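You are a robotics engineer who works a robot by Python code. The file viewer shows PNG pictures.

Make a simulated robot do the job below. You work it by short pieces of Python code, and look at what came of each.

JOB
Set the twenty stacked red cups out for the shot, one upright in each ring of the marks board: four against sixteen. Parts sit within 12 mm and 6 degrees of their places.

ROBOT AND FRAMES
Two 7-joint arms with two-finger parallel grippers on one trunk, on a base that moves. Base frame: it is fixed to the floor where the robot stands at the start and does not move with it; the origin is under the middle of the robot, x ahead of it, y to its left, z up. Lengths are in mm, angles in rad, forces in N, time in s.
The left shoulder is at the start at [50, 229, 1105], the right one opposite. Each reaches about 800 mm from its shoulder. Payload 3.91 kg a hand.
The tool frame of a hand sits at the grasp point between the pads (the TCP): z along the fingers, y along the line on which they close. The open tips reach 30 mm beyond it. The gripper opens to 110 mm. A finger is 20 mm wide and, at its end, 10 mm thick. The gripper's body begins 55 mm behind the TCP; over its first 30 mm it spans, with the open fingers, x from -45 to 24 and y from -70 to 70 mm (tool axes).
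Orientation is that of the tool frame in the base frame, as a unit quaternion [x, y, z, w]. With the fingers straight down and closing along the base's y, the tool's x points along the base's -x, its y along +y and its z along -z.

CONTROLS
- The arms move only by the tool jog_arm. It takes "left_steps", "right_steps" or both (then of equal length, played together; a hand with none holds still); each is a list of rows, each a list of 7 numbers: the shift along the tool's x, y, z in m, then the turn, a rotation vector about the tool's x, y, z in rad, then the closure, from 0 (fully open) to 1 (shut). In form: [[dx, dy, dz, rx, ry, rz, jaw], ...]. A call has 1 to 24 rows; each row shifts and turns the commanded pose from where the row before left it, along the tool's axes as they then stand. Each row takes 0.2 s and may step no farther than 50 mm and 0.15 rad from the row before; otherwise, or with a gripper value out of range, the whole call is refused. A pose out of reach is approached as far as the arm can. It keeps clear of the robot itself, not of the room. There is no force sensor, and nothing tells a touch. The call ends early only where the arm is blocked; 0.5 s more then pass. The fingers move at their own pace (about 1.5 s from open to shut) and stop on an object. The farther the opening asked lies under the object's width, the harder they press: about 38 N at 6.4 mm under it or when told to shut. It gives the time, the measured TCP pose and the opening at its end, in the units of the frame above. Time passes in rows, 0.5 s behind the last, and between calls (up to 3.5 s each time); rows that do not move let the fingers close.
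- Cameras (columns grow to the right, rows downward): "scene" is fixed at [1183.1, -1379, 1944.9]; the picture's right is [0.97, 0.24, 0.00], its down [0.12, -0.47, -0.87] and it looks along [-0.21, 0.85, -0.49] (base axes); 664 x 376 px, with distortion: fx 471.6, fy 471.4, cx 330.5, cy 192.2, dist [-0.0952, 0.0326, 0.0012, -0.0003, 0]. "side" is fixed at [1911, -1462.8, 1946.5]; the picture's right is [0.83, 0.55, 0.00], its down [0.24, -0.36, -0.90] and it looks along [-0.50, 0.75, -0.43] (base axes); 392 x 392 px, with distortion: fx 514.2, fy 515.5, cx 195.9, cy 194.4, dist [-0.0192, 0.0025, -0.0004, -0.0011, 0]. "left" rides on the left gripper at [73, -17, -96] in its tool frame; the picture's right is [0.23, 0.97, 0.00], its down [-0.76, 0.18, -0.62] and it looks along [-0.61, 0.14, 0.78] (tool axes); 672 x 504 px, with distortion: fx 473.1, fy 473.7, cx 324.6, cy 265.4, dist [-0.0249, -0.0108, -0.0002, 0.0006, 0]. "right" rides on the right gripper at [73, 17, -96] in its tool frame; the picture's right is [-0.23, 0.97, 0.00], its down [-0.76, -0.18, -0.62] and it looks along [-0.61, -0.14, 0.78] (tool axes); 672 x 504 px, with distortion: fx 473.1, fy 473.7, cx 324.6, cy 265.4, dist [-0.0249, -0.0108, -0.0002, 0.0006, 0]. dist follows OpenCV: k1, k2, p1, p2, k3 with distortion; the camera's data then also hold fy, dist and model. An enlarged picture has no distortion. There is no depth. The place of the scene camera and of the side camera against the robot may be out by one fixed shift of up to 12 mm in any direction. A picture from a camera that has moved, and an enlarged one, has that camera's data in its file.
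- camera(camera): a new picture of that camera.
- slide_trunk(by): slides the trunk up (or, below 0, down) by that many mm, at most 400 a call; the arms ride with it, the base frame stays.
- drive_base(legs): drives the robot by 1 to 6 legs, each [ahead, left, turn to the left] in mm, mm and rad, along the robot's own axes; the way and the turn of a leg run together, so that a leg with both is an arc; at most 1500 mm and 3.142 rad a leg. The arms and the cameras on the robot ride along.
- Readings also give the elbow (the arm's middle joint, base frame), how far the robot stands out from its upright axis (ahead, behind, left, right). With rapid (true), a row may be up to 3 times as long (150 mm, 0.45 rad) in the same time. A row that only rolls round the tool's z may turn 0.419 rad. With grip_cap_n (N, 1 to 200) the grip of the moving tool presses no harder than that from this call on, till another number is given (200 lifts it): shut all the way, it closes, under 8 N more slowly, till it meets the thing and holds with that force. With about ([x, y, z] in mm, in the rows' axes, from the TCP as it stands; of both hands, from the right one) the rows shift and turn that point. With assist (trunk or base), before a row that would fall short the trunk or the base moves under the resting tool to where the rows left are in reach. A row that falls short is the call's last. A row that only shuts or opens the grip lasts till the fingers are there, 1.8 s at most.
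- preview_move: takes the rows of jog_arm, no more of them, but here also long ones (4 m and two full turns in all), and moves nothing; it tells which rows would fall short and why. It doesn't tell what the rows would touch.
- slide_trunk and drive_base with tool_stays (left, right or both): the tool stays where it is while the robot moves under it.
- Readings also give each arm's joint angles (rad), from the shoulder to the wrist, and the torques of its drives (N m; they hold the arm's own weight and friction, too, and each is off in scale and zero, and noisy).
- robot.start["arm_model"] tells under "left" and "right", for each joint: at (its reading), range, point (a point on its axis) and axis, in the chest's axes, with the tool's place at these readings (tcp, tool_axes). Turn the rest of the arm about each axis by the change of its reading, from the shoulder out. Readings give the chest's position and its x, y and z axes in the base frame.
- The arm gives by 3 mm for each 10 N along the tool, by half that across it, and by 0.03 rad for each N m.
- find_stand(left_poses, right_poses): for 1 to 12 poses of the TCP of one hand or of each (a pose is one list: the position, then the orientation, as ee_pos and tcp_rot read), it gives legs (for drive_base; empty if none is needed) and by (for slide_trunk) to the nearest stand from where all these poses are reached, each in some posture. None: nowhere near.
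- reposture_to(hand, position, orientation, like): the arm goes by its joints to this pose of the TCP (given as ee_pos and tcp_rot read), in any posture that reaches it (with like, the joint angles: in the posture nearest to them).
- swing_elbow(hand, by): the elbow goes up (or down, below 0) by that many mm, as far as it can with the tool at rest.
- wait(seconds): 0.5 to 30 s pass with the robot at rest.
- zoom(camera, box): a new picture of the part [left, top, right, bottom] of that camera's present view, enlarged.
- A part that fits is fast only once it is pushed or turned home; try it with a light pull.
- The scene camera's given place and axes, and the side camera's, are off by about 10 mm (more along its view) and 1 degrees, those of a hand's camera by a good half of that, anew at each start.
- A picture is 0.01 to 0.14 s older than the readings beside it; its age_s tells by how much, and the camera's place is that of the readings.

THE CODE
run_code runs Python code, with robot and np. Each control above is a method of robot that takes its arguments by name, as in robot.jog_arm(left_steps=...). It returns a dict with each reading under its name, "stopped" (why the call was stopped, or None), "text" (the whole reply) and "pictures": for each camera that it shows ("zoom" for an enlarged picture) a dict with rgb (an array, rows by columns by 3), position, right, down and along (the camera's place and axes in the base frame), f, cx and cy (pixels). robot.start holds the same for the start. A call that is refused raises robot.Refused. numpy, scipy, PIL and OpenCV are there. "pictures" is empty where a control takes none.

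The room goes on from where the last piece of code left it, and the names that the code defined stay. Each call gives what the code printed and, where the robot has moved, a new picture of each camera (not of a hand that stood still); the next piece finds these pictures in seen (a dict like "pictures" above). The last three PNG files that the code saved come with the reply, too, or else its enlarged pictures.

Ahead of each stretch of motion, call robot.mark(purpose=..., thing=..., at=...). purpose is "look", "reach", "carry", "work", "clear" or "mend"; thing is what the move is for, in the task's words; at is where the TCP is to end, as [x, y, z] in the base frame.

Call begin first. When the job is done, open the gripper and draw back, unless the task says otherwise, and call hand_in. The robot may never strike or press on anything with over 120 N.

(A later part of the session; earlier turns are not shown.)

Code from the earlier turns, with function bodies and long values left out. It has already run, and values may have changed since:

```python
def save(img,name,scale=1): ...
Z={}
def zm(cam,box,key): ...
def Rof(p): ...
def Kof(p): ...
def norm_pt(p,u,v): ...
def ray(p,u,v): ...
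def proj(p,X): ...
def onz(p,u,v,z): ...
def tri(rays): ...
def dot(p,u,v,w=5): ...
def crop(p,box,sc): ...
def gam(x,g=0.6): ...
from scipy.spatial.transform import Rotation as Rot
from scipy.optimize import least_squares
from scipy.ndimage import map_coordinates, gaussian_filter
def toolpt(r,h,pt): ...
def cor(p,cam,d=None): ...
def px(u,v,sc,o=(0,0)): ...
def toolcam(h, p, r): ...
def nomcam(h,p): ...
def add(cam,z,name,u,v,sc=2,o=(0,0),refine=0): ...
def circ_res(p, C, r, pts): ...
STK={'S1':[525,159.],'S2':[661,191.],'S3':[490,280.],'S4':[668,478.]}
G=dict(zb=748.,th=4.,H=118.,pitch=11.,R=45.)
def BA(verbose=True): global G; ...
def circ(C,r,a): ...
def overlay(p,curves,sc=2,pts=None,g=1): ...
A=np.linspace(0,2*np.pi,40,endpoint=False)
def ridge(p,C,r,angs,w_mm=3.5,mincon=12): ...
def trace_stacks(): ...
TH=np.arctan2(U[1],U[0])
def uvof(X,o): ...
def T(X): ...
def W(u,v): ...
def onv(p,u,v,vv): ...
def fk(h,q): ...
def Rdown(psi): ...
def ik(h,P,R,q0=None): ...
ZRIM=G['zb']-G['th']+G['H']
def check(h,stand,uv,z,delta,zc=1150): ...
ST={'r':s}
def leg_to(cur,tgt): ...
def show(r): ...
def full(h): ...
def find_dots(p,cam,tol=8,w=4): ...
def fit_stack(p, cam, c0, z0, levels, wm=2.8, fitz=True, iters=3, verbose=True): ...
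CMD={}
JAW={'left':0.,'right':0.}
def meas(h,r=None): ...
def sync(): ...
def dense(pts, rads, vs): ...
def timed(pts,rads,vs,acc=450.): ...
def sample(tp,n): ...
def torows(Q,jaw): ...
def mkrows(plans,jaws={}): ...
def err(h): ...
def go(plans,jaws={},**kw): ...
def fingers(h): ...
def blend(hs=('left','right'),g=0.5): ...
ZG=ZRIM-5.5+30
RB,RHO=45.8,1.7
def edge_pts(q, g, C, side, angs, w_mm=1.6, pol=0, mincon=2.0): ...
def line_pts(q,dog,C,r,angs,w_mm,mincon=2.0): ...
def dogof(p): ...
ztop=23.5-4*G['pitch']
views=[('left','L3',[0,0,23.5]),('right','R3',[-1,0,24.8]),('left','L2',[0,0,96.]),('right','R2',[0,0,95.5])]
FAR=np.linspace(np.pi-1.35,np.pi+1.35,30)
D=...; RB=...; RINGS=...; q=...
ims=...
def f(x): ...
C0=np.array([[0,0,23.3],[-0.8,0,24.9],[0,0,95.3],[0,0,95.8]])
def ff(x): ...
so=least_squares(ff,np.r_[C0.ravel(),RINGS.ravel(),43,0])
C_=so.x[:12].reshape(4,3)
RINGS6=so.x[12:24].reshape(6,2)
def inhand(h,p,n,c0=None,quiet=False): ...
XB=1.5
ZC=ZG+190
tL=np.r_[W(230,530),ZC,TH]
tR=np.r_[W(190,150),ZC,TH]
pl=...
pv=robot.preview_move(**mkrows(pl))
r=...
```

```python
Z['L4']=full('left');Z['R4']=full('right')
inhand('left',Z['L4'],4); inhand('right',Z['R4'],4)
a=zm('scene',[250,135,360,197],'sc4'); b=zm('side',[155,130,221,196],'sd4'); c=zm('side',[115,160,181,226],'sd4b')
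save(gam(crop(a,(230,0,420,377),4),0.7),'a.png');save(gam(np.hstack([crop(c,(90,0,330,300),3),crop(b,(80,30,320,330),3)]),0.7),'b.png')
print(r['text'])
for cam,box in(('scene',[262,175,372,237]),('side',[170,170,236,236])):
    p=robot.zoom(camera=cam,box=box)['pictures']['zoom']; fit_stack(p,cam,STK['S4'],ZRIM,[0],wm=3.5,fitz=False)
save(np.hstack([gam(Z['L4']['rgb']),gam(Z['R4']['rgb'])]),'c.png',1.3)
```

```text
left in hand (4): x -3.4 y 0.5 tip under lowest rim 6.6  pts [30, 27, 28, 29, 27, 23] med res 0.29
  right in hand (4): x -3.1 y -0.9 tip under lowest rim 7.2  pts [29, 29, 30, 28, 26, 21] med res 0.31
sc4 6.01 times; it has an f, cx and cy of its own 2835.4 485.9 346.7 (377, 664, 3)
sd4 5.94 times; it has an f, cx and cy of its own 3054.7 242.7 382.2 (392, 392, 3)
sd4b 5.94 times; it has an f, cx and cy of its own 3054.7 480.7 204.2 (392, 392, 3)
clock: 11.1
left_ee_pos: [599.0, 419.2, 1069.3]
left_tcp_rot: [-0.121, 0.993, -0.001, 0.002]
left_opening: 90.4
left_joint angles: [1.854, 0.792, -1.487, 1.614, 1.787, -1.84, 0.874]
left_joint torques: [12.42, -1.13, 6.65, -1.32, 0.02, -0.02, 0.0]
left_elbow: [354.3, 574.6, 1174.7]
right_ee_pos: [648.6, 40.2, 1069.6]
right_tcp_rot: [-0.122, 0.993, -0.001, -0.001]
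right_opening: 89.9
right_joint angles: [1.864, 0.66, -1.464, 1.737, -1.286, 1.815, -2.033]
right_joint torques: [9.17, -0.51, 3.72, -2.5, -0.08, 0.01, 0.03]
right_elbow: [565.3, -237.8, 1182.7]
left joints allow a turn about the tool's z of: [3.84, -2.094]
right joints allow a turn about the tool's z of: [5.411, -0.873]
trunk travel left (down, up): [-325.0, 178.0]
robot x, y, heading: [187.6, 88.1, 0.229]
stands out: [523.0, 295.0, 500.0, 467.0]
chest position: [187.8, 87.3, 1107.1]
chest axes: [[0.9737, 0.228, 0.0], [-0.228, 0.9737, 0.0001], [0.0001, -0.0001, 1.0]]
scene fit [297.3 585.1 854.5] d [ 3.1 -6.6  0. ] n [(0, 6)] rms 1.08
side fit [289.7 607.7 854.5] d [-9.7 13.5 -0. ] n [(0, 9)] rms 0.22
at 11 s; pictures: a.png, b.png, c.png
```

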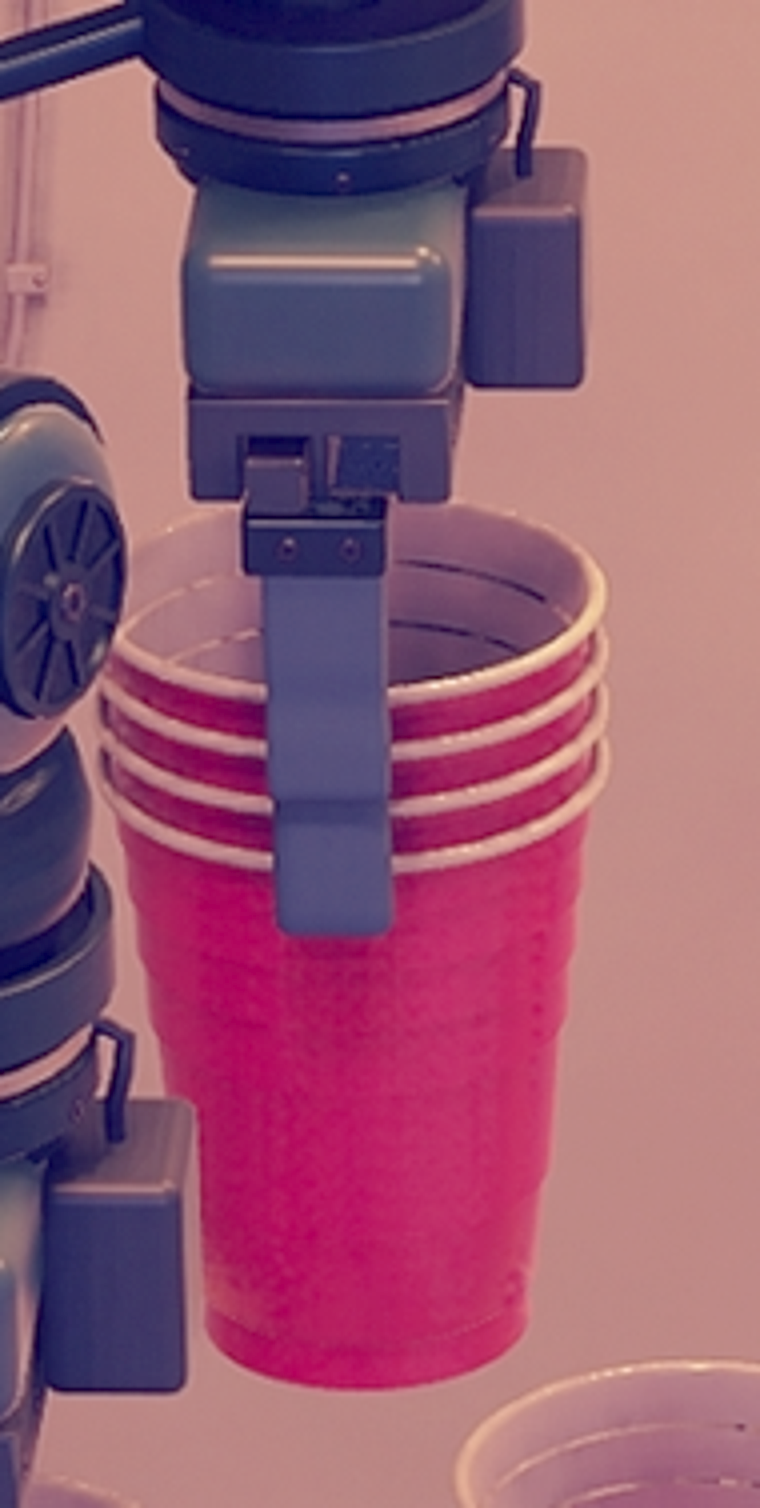

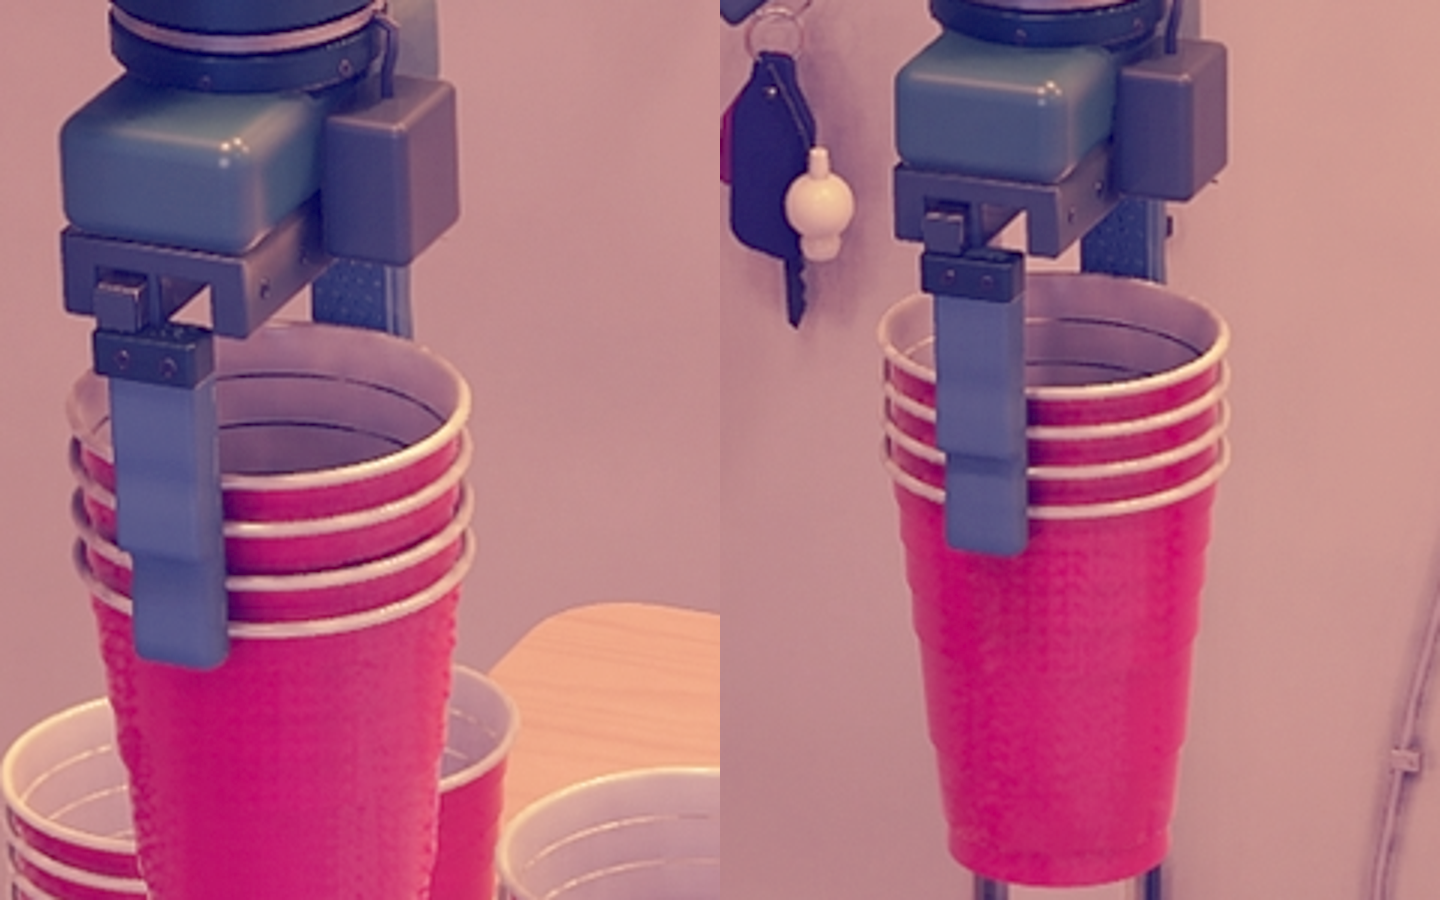

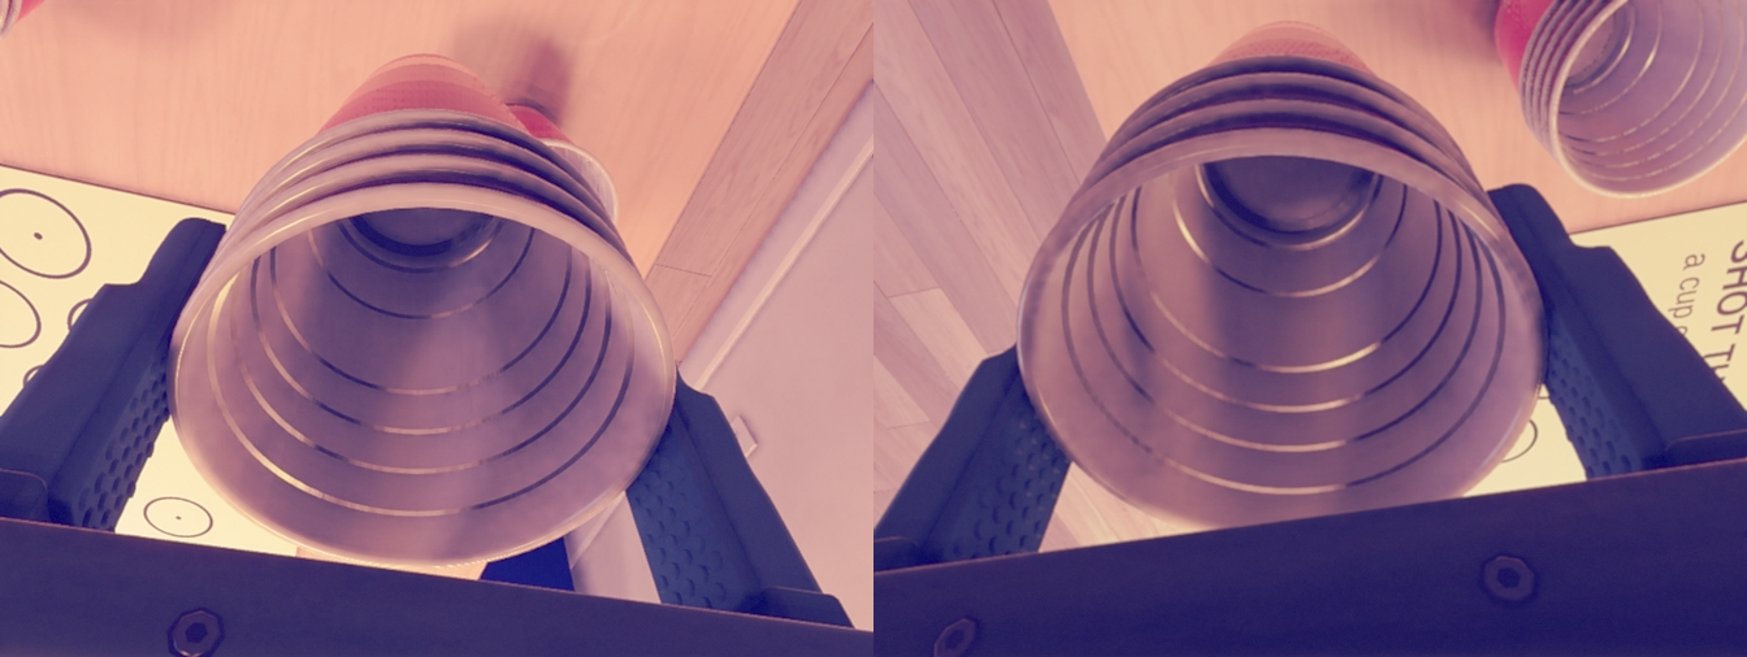

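```python
a=zm('scene',[245,180,355,242],'t1'); b=zm('side',[170,170,236,236],'t2'); c=zm('side',[118,180,184,246],'t3')
cv=[circ([*STK[n],ZRIM],G['R'],A) for n in('S3','S4')]
save(overlay(cor(a,'scene'),cv,2),'a.png'); save(np.hstack([overlay(cor(c,'side'),cv,2),overlay(cor(b,'side'),cv,2)]),'b.png')
a=zm('left',[60,100,280,330],'t4'); b=zm('left',[420,180,640,410],'t5'); 
save(gam(np.hstack([a['rgb'],b['rgb']]),0.5),'c.png',1.2)
```

```text
t1 6.02 times; it has an f, cx and cy of its own 2837.6 516.5 74.7 (377, 664, 3)
t2 5.93 times; it has an f, cx and cy of its own 3050.9 153.8 145.1 (392, 392, 3)
t3 5.94 times; it has an f, cx and cy of its own 3054.7 462.6 85.7 (392, 392, 3)
t4 2.17 times; it has an f, cx and cy of its own 1027.9 676.0 363.7 (506, 672, 3)
t5 2.17 times; it has an f, cx and cy of its own 1025.3 -114.8 187.2 (506, 672, 3)
at 11 s; pictures: a.png, b.png, c.png
```

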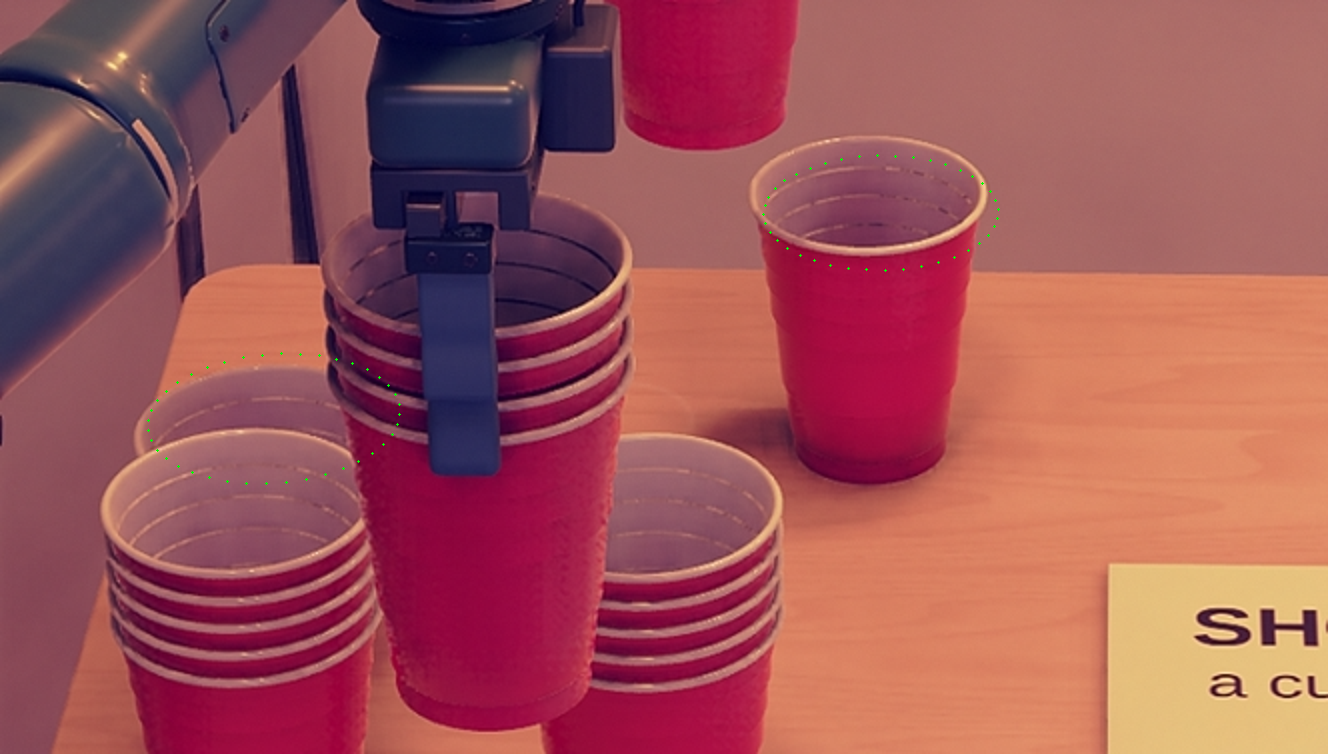

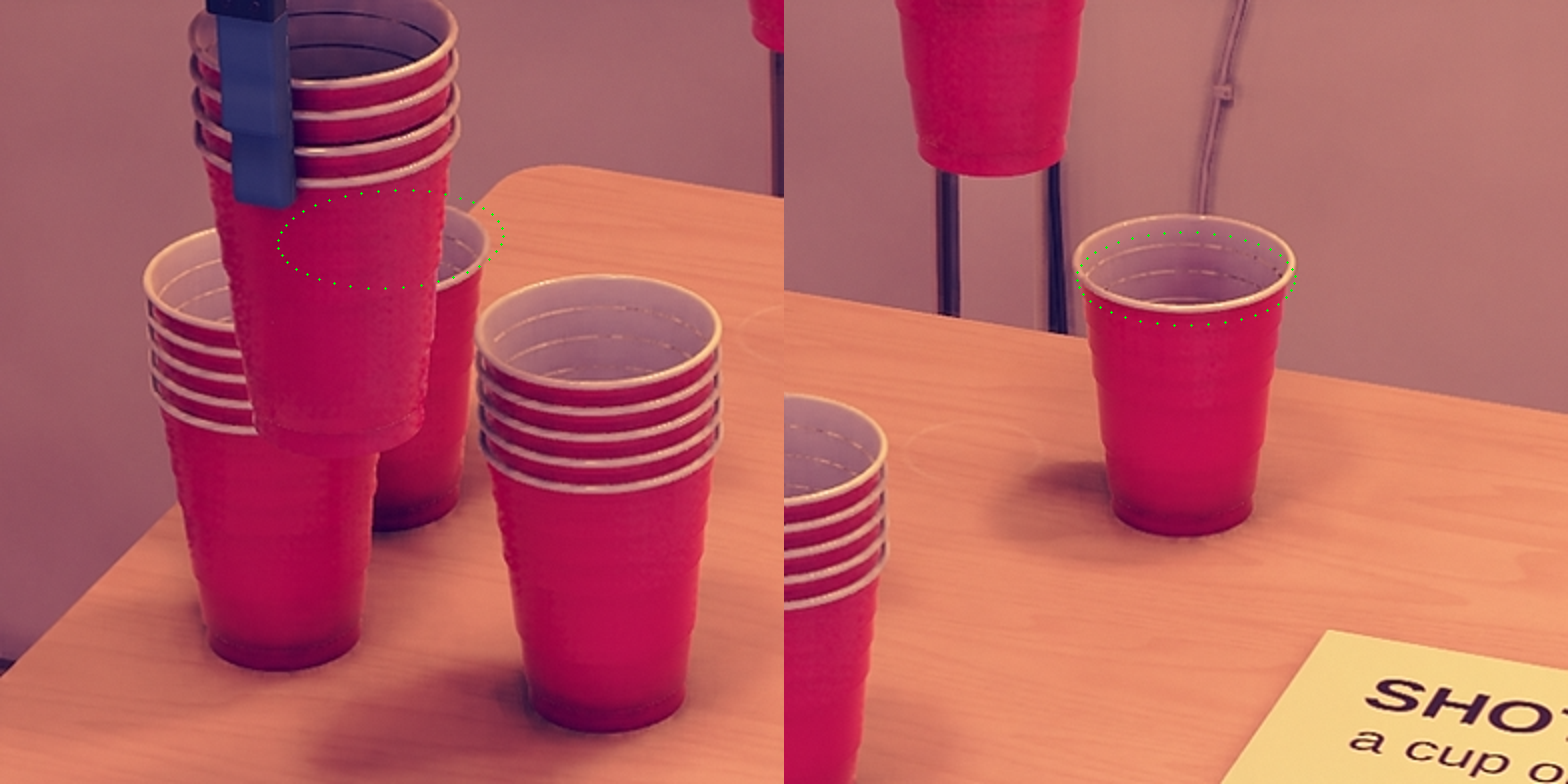

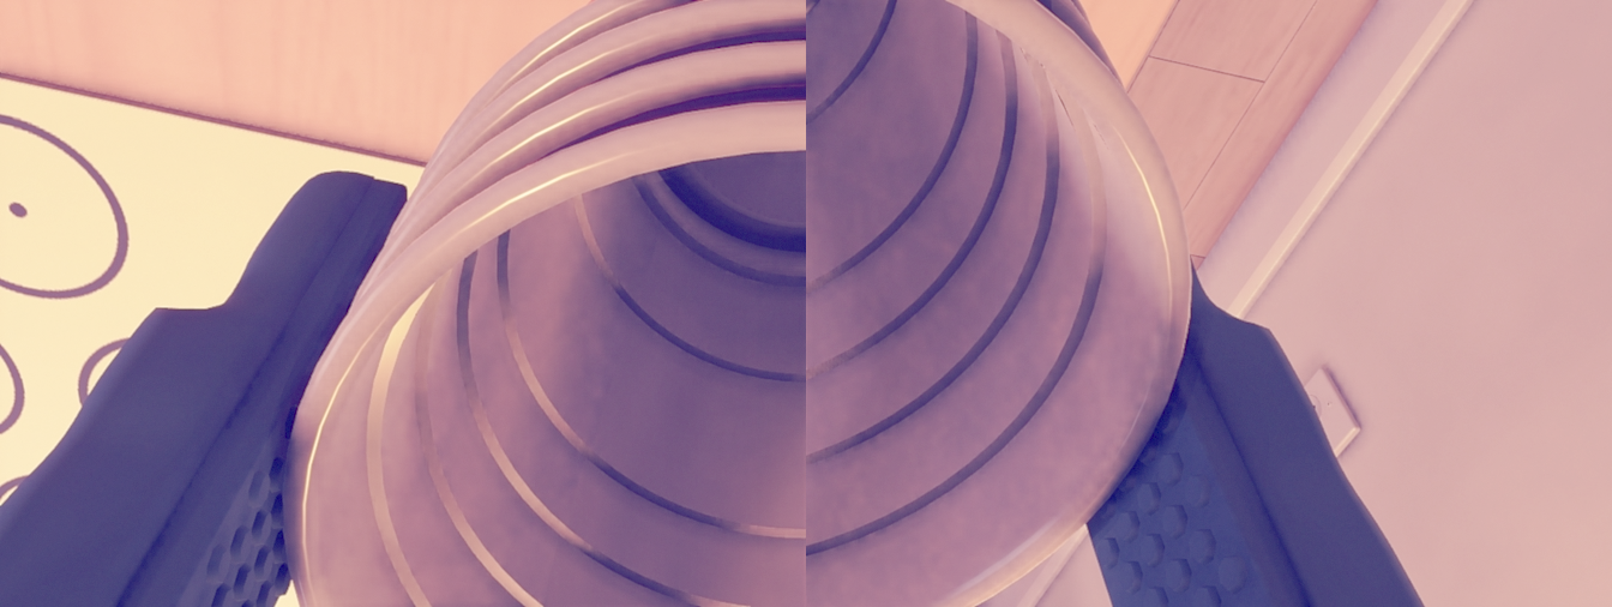

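```python
def fit_single(views,c0,z,lv=[0],wms=(6,3.5,3)):
    c=np.array(c0,float)
    for wm in wms:
        D=[]
        for p,cam,an in views:
            q=cor(p,cam); a0=np.arctan2(*(q['position'][:2]-c)[::-1])
            pts=ridge(q,[*c,z],G['R'],a0+(np.linspace(-np.pi,np.pi,60) if an is None else an),w_mm=wm)
            if len(pts): D.append((q,pts))
        so=least_squares(lambda x:np.concatenate([circ_res(q,[*x,z],G['R'],pts) for q,pts in D]),c,loss='cauchy',f_scale=0.5); c=so.x
    return c,[len(p) for _,p in D],np.median(np.abs(so.fun)).round(2)
c4,n,e=fit_single([(Z['t1'],'scene',None),(Z['t2'],'side',None)],W(290,607),ZRIM); print(T(c4),n,e)
c3,n,e=fit_single([(Z['t1'],'scene',np.radians(np.linspace(-200,-80,20))),(Z['t3'],'side',np.radians(np.linspace(35,140,20)))],W(73,424),ZRIM); print(T(c3),n,e)
cv=[circ([*c,ZRIM],G['R'],A) for c in(c3,c4)]
save(np.hstack([overlay(cor(Z['t1'],'scene'),cv,2),overlay(cor(Z['t3'],'side'),cv,2)[:754]]),'a.png')
r=robot.wait(seconds=0.5); show(r)
inhand('left',full('left'),4); inhand('right',full('right'),4)
```

```text
[289.8251904  607.35529032] [59, 59] 0.16
[ 75.10735032 422.36013974] [9, 18] 0.18
stopped None t 11.6 base [-245.8   307.     -0.72] chest z 1107.1
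  left uvz [ 232.9  530.1 1069. ] yaw 0.2 tilt [ 0.24 -0.09] open 90.3 elbow z 1174.7 q [1.852, 0.791, -1.487, 1.614, 1.787, -1.84, 0.874]
  right uvz [ 190.3  150.8 1069.9] yaw 0.1 tilt [-0.1  -0.13] open 89.8 elbow z 1187.1 q [1.864, 0.66, -1.463, 1.735, -1.286, 1.815, -2.032]
  left in hand (4): x -3.3 y 0.6 tip under lowest rim 6.7  pts [29, 28, 27, 27, 27, 22] med res 0.31
  right in hand (4): x -3.1 y -1.0 tip under lowest rim 7.3  pts [30, 29, 28, 29, 23, 20] med res 0.29
at 12 s; pictures: scene, side
```

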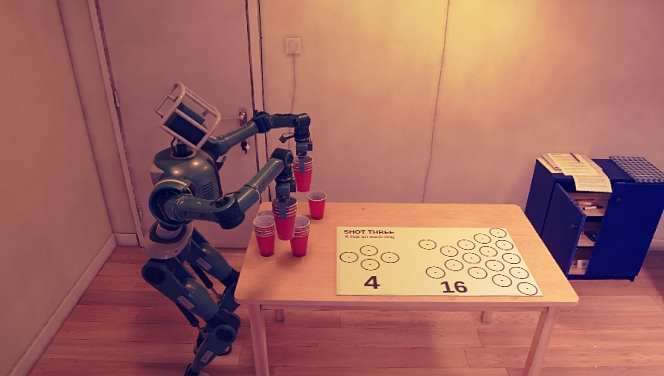

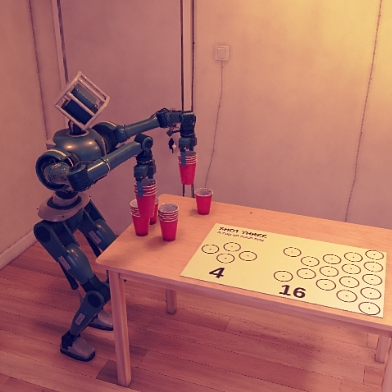

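```python
def inhand2(h,p,n,c0=None,quiet=False,oval=False):
    c=inhand(h,p,n,c0,quiet=True)
    q0=cor(nomcam(h,p),h); dg=dogof(p); up=-(n-1)*G['pitch']
    def tq(x):
        Rm=Rot.from_rotvec([x[3],x[4],0]).as_matrix(); q=dict(q0); q['position']=Rm.T@(q0['position']-x[:3]); q['right'],q['down'],q['along']=Rof(q0)@Rm; return q
    x=np.r_[c+[0,0,up],0,0]
    for w in(1.5,1.0):
        D=[(j,line_pts(tq(x),dg,np.array([0,0,RINGS6[j,1]]),RINGS6[j,0],np.linspace(np.pi-1.6,np.pi+1.6,40),w)) for j in range(5)]
        F=lambda x:np.concatenate([circ_res(tq(x),[0,0,RINGS6[j,1]],RINGS6[j,0],P[:,:2])/3.5 for j,P in D if len(P)])
        so=least_squares(F,x,loss='cauchy',f_scale=0.25,x_scale=[1,1,1,.02,.02]); x=so.x
    if not quiet: print(f'  {h} top cup: x {x[0]+XB:.1f} y {x[1]:.1f} tip under lowest rim {30-x[2]+up:.1f} tilt',np.degrees(x[3:]).round(1),'med res',np.median(np.abs(so.fun)).round(2))
    return x
for h,k,n in(('left','L3',5),('right','R3',5),('left','L4',4),('right','R4',4)): inhand2(h,Z[k],n)
def fit_bead(views,C0,an=np.linspace(-1.4,1.4,30),R=None):
    c=np.r_[C0,0,0].astype(float)
    def tq(q0,x):
        Rm=Rot.from_rotvec([x[3],x[4],0]).as_matrix(); q=dict(q0); q['position']=Rm.T@(q0['position']-x[:3]); q['right'],q['down'],q['along']=Rof(q0)@Rm; return q
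    for wm in(4,3):
        D=[]
        for p,cam in views:
            q=cor(p,cam); a0=np.arctan2(*(q['position'][:2]-c[:2])[::-1]); pts=ridge(tq(q,c),[0,0,0],G['R'],a0+an,w_mm=wm)
            if len(pts): D.append((q,pts))
        so=least_squares(lambda x:np.r_[np.concatenate([circ_res(tq(q,x),[0,0,0],G['R'],pts) for q,pts in D]),x[3:]*30,(x[:2]-C0[:2])*0.3],c,loss='cauchy',f_scale=0.5,x_scale=[1,1,1,.02,.02]); c=so.x
    return c,[len(p) for _,p in D],np.median(np.abs(so.fun)).round(2)
for h,views in(('left',[(Z['sc4'],'scene'),(Z['sd4'],'side')]),('right',[(Z['t1'],'scene'),(Z['sd4b'],'side')])):
    m=meas(h)
    for l in range(4):
        c,n,e=fit_bead(views,m[:3]+[0,0,-30+7+l*11.1]); print(h,l,(Rdown(m[3]).T@(c[:3]-m[:3])).round(1),np.degrees(c[3:]).round(1),n,e)
```

```text
left top cup: x -0.0 y 0.3 tip under lowest rim 6.9 tilt [ 0.1 -0.7] med res 0.08
  right top cup: x -0.7 y -0.6 tip under lowest rim 5.0 tilt [-0.2  0. ] med res 0.05
  left top cup: x -6.7 y 1.9 tip under lowest rim 4.5 tilt [1.  1.7] med res 0.19
  right top cup: x -7.4 y -1.8 tip under lowest rim 5.0 tilt [-0.5  2.5] med res 0.22
left 0 [ 0.4  1.5 22.1] [-0.1 -0.1] [23, 22] 0.07
left 1 [ 0.5  1.2 11. ] [-0.4 -0.3] [24, 23] 0.11
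left 2 [ 0.4  1.2 -0.3] [-0.3 -0.3] [25, 22] 0.1
left 3 [  1.2   1.3 -11.6] [-0.5  0.2] [23, 23] 0.13
right 0 [-0.2  0.2 24.5] [-0.6  0.5] [20, 22] 0.17
right 1 [-0.3 -0.2 12.6] [-1.   0.5] [23, 23] 0.21
right 2 [-0.5 -0.3 -1.1] [-1.1  0.3] [23, 22] 0.16
right 3 [ -0.3   0.4 -13.4] [-0.2  0.7] [20, 19] 0.14
at 12 s; pictures: none, as the robot has not moved
```

```python
def ell_res(p,C,rx,ry,pts):
    R=Rof(p); o=np.array(p['position'])
    n=np.c_[(pts[:,0]-p['cx'])/p['f'],(pts[:,1]-p['cy'])/p['f'],np.ones(len(pts))]
    def g(n):
        d=n@R; X=o+d*((C[2]-o[2])/d[:,2])[:,None]; return np.hypot((X[:,0]-C[0])/rx,(X[:,1]-C[1])/ry)-1
    g0=g(n); e=1e-4
    return g0/np.hypot((g(n+[e,0,0])-g0)/e,(g(n+[0,e,0])-g0)/e)*p['f']
for h,k,n,ztop in(('left','L3',5,-21.2),('right','R3',5,-19.4),('left','L4',4,-11.6),('right','R4',4,-13.4)):
    p=Z[k]; q=cor(nomcam(h,p),h); c=inhand(h,p,n,quiet=True); up=-(n-1)*G['pitch']; dg=dogof(p)
    D=[(j,line_pts(q,dg,c+[0,0,up+RINGS6[j,1]],RINGS6[j,0],np.linspace(np.pi-1.8,np.pi+1.8,60),1.6)) for j in range(5)]
    wz=1-RINGS6[:5,1]/115
    F=lambda x:np.concatenate([ell_res(q,x[:3]+[0,0,RINGS6[j,1]],RINGS6[j,0]+x[3]*wz[j],RINGS6[j,0]+x[4]*wz[j],P[:,:2])/3.5 for j,P in D])
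    so=least_squares(F,np.r_[c+[0,0,up],0,0],loss='cauchy',f_scale=0.25); print(h,k,so.x.round(2),'expected top z',ztop,np.median(np.abs(so.fun)).round(2))
a=zm('right',[80,180,200,330],'t4'); b=zm('right',[450,130,570,280],'t5'); 
save(gam(np.hstack([a['rgb'],b['rgb']]),0.45),'c.png',1.2)
save(np.hstack([gam(Z['L3']['rgb']),gam(Z['L4']['rgb'])]),'a.png',1.3)
```

```text
left L3 [ -3.09   0.45 -20.45   1.27   0.52] expected top z -21.2 0.08
right R3 [ -2.09  -0.4  -19.24   0.67   0.13] expected top z -19.4 0.06
left L4 [ -2.56   0.44 -10.3    1.6   -1.17] expected top z -11.6 0.1
right R4 [ -1.56  -0.49 -11.95   1.14  -1.64] expected top z -13.4 0.1
t4 3.34 times; it has an f, cx and cy of its own 1581.7 957.4 287.7 (506, 672, 3)
t5 3.34 times; it has an f, cx and cy of its own 1581.7 -288.0 456.2 (506, 672, 3)
at 12 s; pictures: c.png, a.png
```

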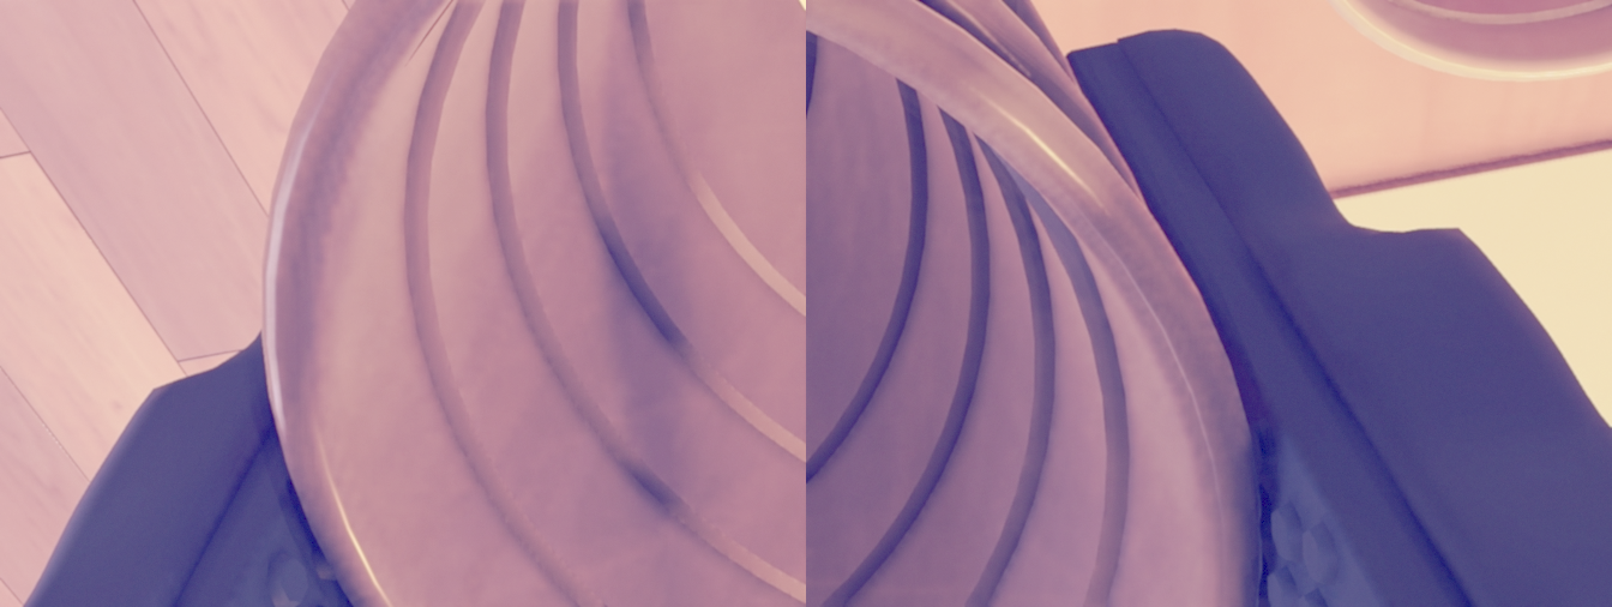

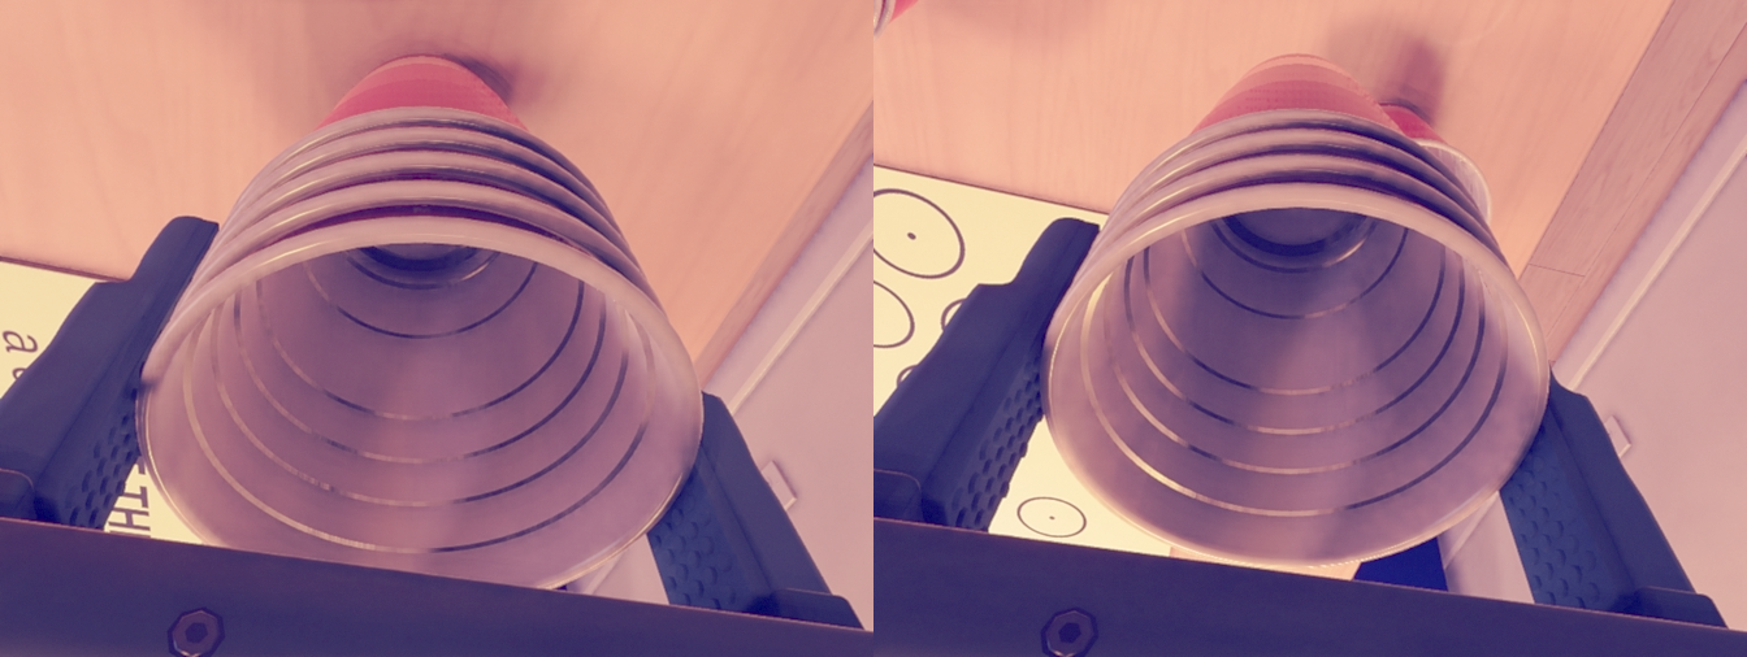

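```python
blend(g=0.6)
zl=ZRIM+11.1+2.0+22.1; zr=ZRIM+11.1+2.0+24.5
tL=np.r_[c4,zl,TH]; tR=np.r_[c3,zr,TH+np.radians(40)]
pl={'left':([np.r_[c4,CMD['left'][2],TH],tL+[0,0,30,0],tL],[(50,45),0],[200,160,50]),
    'right':([np.r_[c3,CMD['right'][2],tR[3]],tR+[0,0,30,0],tR],[(20,20),0],[220,160,50])}
rows=mkrows(pl); print(len(rows['left_steps']))
pv=robot.preview_move(**rows); print(pv['text'])
if 'every row' in pv['text']:
    robot.mark(purpose='mend',thing='stacks of red cups',at=tL[:3].round().tolist())
    r=go(pl)
    inhand('left',full('left'),4); inhand('right',full('right'),4)
    a=zm('scene',[245,180,355,242],'t1'); b=zm('side',[170,165,236,231],'t2'); c=zm('side',[118,170,184,236],'t3')
    save(a['rgb'],'a.png',2); save(np.hstack([c['rgb'],b['rgb']]),'b.png',2)
```

```text
18
every row is in reach
stopped None t 15.6 base [-245.8   307.     -0.72] chest z 1103.4
  left uvz [290.1 608.4 890. ] yaw 0.1 tilt [-0.24  0.09] open 90.0 elbow z 1098.4 q [1.555, 0.855, -1.625, 1.419, 1.569, -1.508, 0.574]
  right uvz [ 74.3 423.1 892.5] yaw 40.1 tilt [-0.2 -0.1] open 89.9 elbow z 1123.9 q [1.634, -0.108, -1.691, 1.658, -1.517, 1.438, -2.096]
  rows 18 err {'left': [0.3, 1.0, 0.3, 0.1], 'right': [-0.8, 0.8, 0.4, 0.1]}
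  left in hand (4): x -3.8 y 0.3 tip under lowest rim 6.2  pts [29, 27, 28, 28, 27, 21] med res 0.28
  right in hand (4): x -3.1 y -0.9 tip under lowest rim 7.2  pts [30, 30, 29, 30, 27, 19] med res 0.32
t1 6.02 times; it has an f, cx and cy of its own 2837.6 516.5 74.7 (377, 664, 3)
t2 5.93 times; it has an f, cx and cy of its own 3050.9 153.8 174.5 (392, 392, 3)
t3 5.94 times; it has an f, cx and cy of its own 3054.7 462.6 145.0 (392, 392, 3)
at 16 s; pictures: scene, right, left, side, a.png, b.png
```

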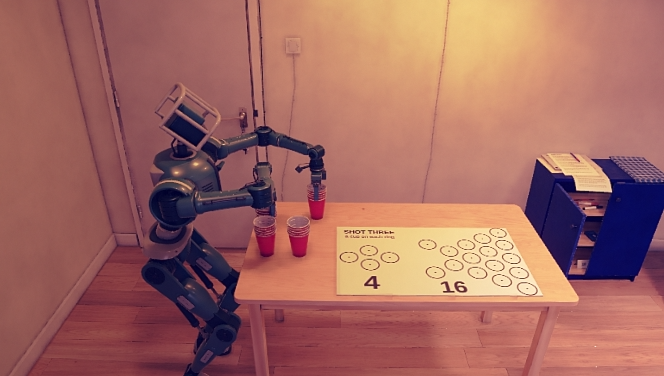

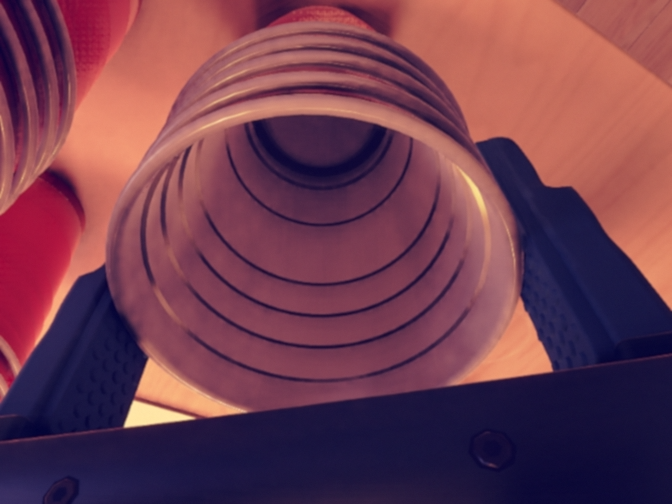

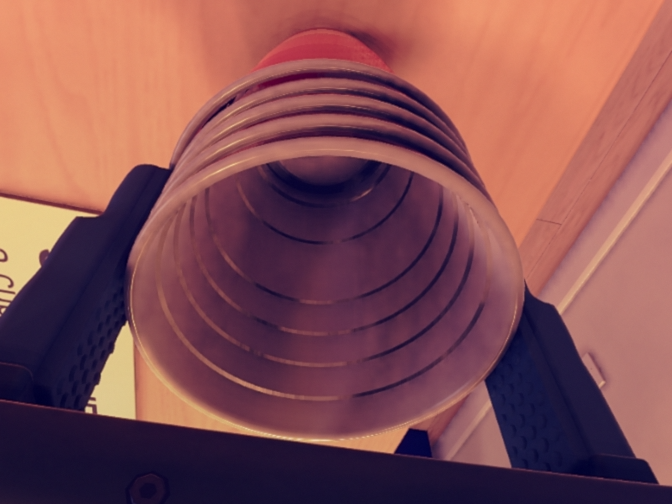

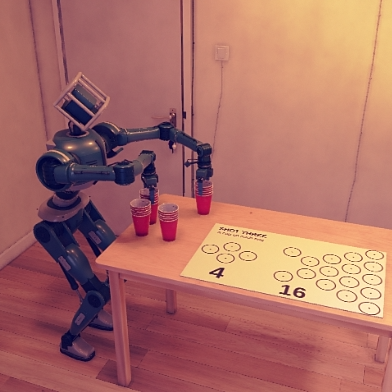

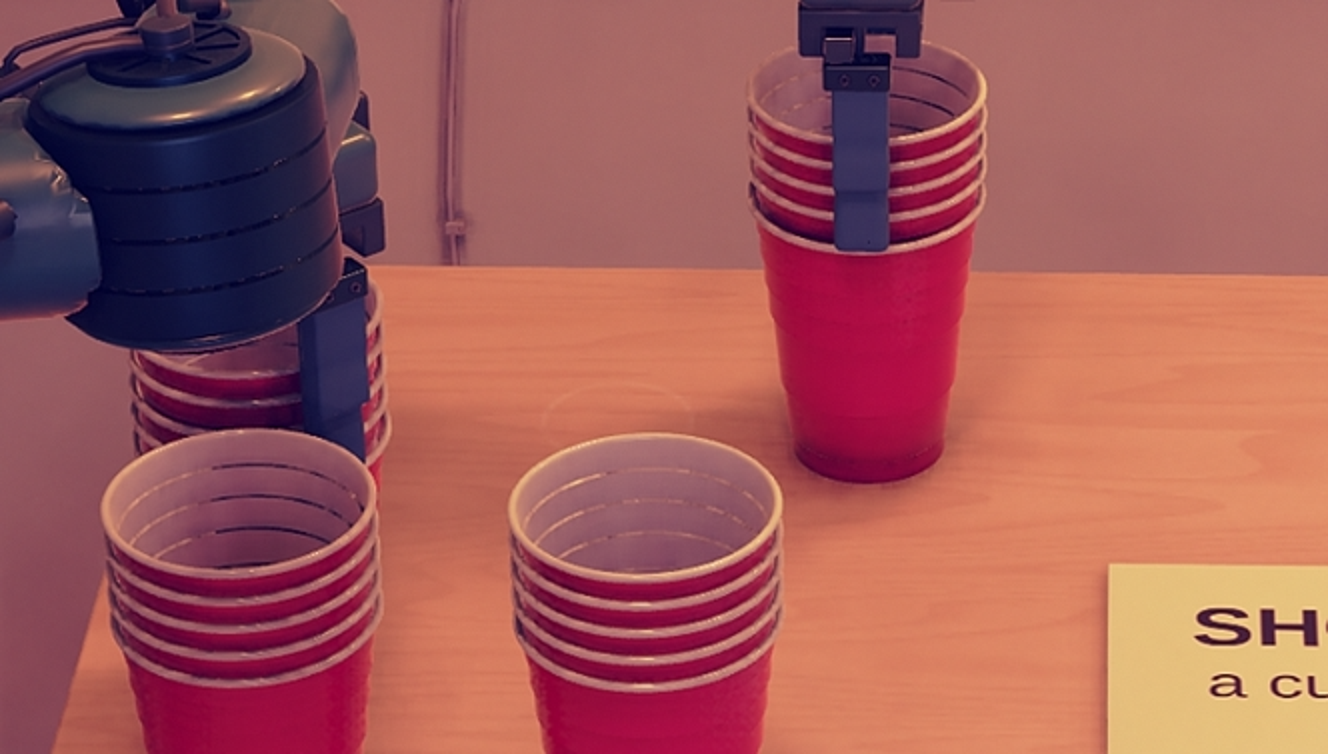

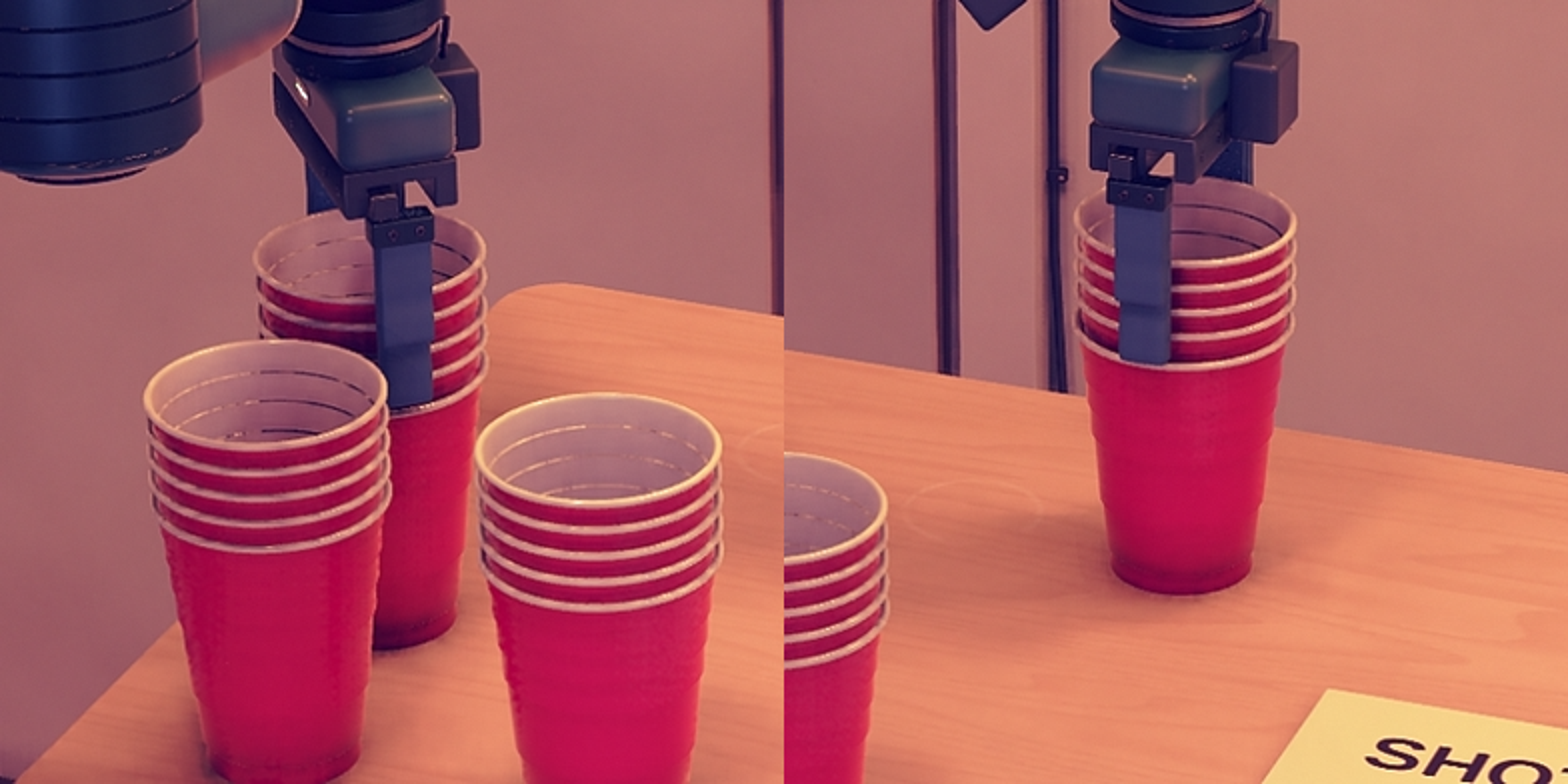

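```python
def jawrow(js,**kw):
    t0=ST['r']['clock']
    r=robot.jog_arm(**{h+'_steps':[[0,0,0,0,0,0,float(j)]] for h,j in js.items()},**kw); JAW.update(js); ST['r']=r
    print('jaw',js,'took',round(r['clock']-t0,2),'open',{h:r[h+'_opening'] for h in js},'stopped',r['stopped']); return r
def J(w): return 1-w/110.
ZD=ZRIM-20+30
robot.mark(purpose='mend',thing='stacks of red cups',at=[*c4.round().tolist(),round(ZD)])
jawrow({'left':J(102),'right':J(102)})
for h in('left','right'): inhand2(h,full(h),4,[-2,0,25])
pl={h:([np.r_[CMD[h][:2],ZD,CMD[h][3]]],[],[80]) for h in CMD}
go(pl)
for h in('left','right'): inhand2(h,full(h),5,[-2,0,10])
jawrow({'left':J(88),'right':J(88)})
for h in('left','right'): inhand2(h,full(h),5,[-2,0,10])
for i in range(2):
    r=robot.wait(seconds=0.5); ST['r']=r; print(r['clock'],r['left_opening'],r['right_opening'])
for h in('left','right'): inhand2(h,full(h),5,[-2,0,10])
a=zm('scene',[245,180,355,242],'t1'); b=zm('side',[170,165,236,231],'t2'); c=zm('side',[118,170,184,236],'t3')
save(np.hstack([c['rgb'],b['rgb']]),'b.png',2)
```

```text
jaw {'left': 0.07272727272727275, 'right': 0.07272727272727275} took 0.5 open {'left': 102.4, 'right': 101.6} stopped None
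  left top cup: x -0.8 y 1.2 tip under lowest rim 5.0 tilt [ 0.5 -0.3] med res 0.08
  right top cup: x -1.5 y -1.2 tip under lowest rim 1.6 tilt [-0.1  0.6] med res 0.08
stopped None t 17.3 base [-245.8   307.     -0.72] chest z 1103.4
  left uvz [289.2 607.8 864.3] yaw 0.1 tilt [-0.13  0.1 ] open 102.4 elbow z 1089.0 q [1.508, 0.85, -1.632, 1.41, 1.545, -1.461, 0.574]
  right uvz [ 75.5 422.1 864.2] yaw 40.1 tilt [-0.2 -0.1] open 101.6 elbow z 1104.9 q [1.59, -0.113, -1.742, 1.646, -1.562, 1.398, -2.098]
  rows 3 err {'left': [-0.7, 0.4, -0.2, 0.1], 'right': [0.4, -0.2, -0.3, 0.1]}
  left top cup: x 2.9 y 1.1 tip under lowest rim 20.8 tilt [ 0.  -1.6] med res 0.11
  right top cup: x 1.6 y -0.2 tip under lowest rim 20.2 tilt [-0.  -0.3] med res 0.08
jaw {'left': 0.19999999999999996, 'right': 0.19999999999999996} took 1.3 open {'left': 93.4, 'right': 94.0} stopped None
  left top cup: x 0.9 y 0.1 tip under lowest rim 20.2 tilt [ 0.1 -1. ] med res 0.08
  right top cup: x 1.8 y -0.6 tip under lowest rim 20.1 tilt [-0.2 -0.4] med res 0.06
19.1 92.6 94.0
19.6 91.8 93.9
  left top cup: x -1.9 y 1.1 tip under lowest rim 18.9 tilt [ 0.8 -0.1] med res 0.12
  right top cup: x 1.6 y -0.8 tip under lowest rim 20.0 tilt [-0.3 -0.3] med res 0.07
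t1 6.02 times; it has an f, cx and cy of its own 2837.6 516.5 74.7 (377, 664, 3)
t2 5.93 times; it has an f, cx and cy of its own 3050.9 153.8 174.5 (392, 392, 3)
t3 5.94 times; it has an f, cx and cy of its own 3054.7 462.6 145.0 (392, 392, 3)
at 20 s; pictures: scene, right, left, side, b.png
```

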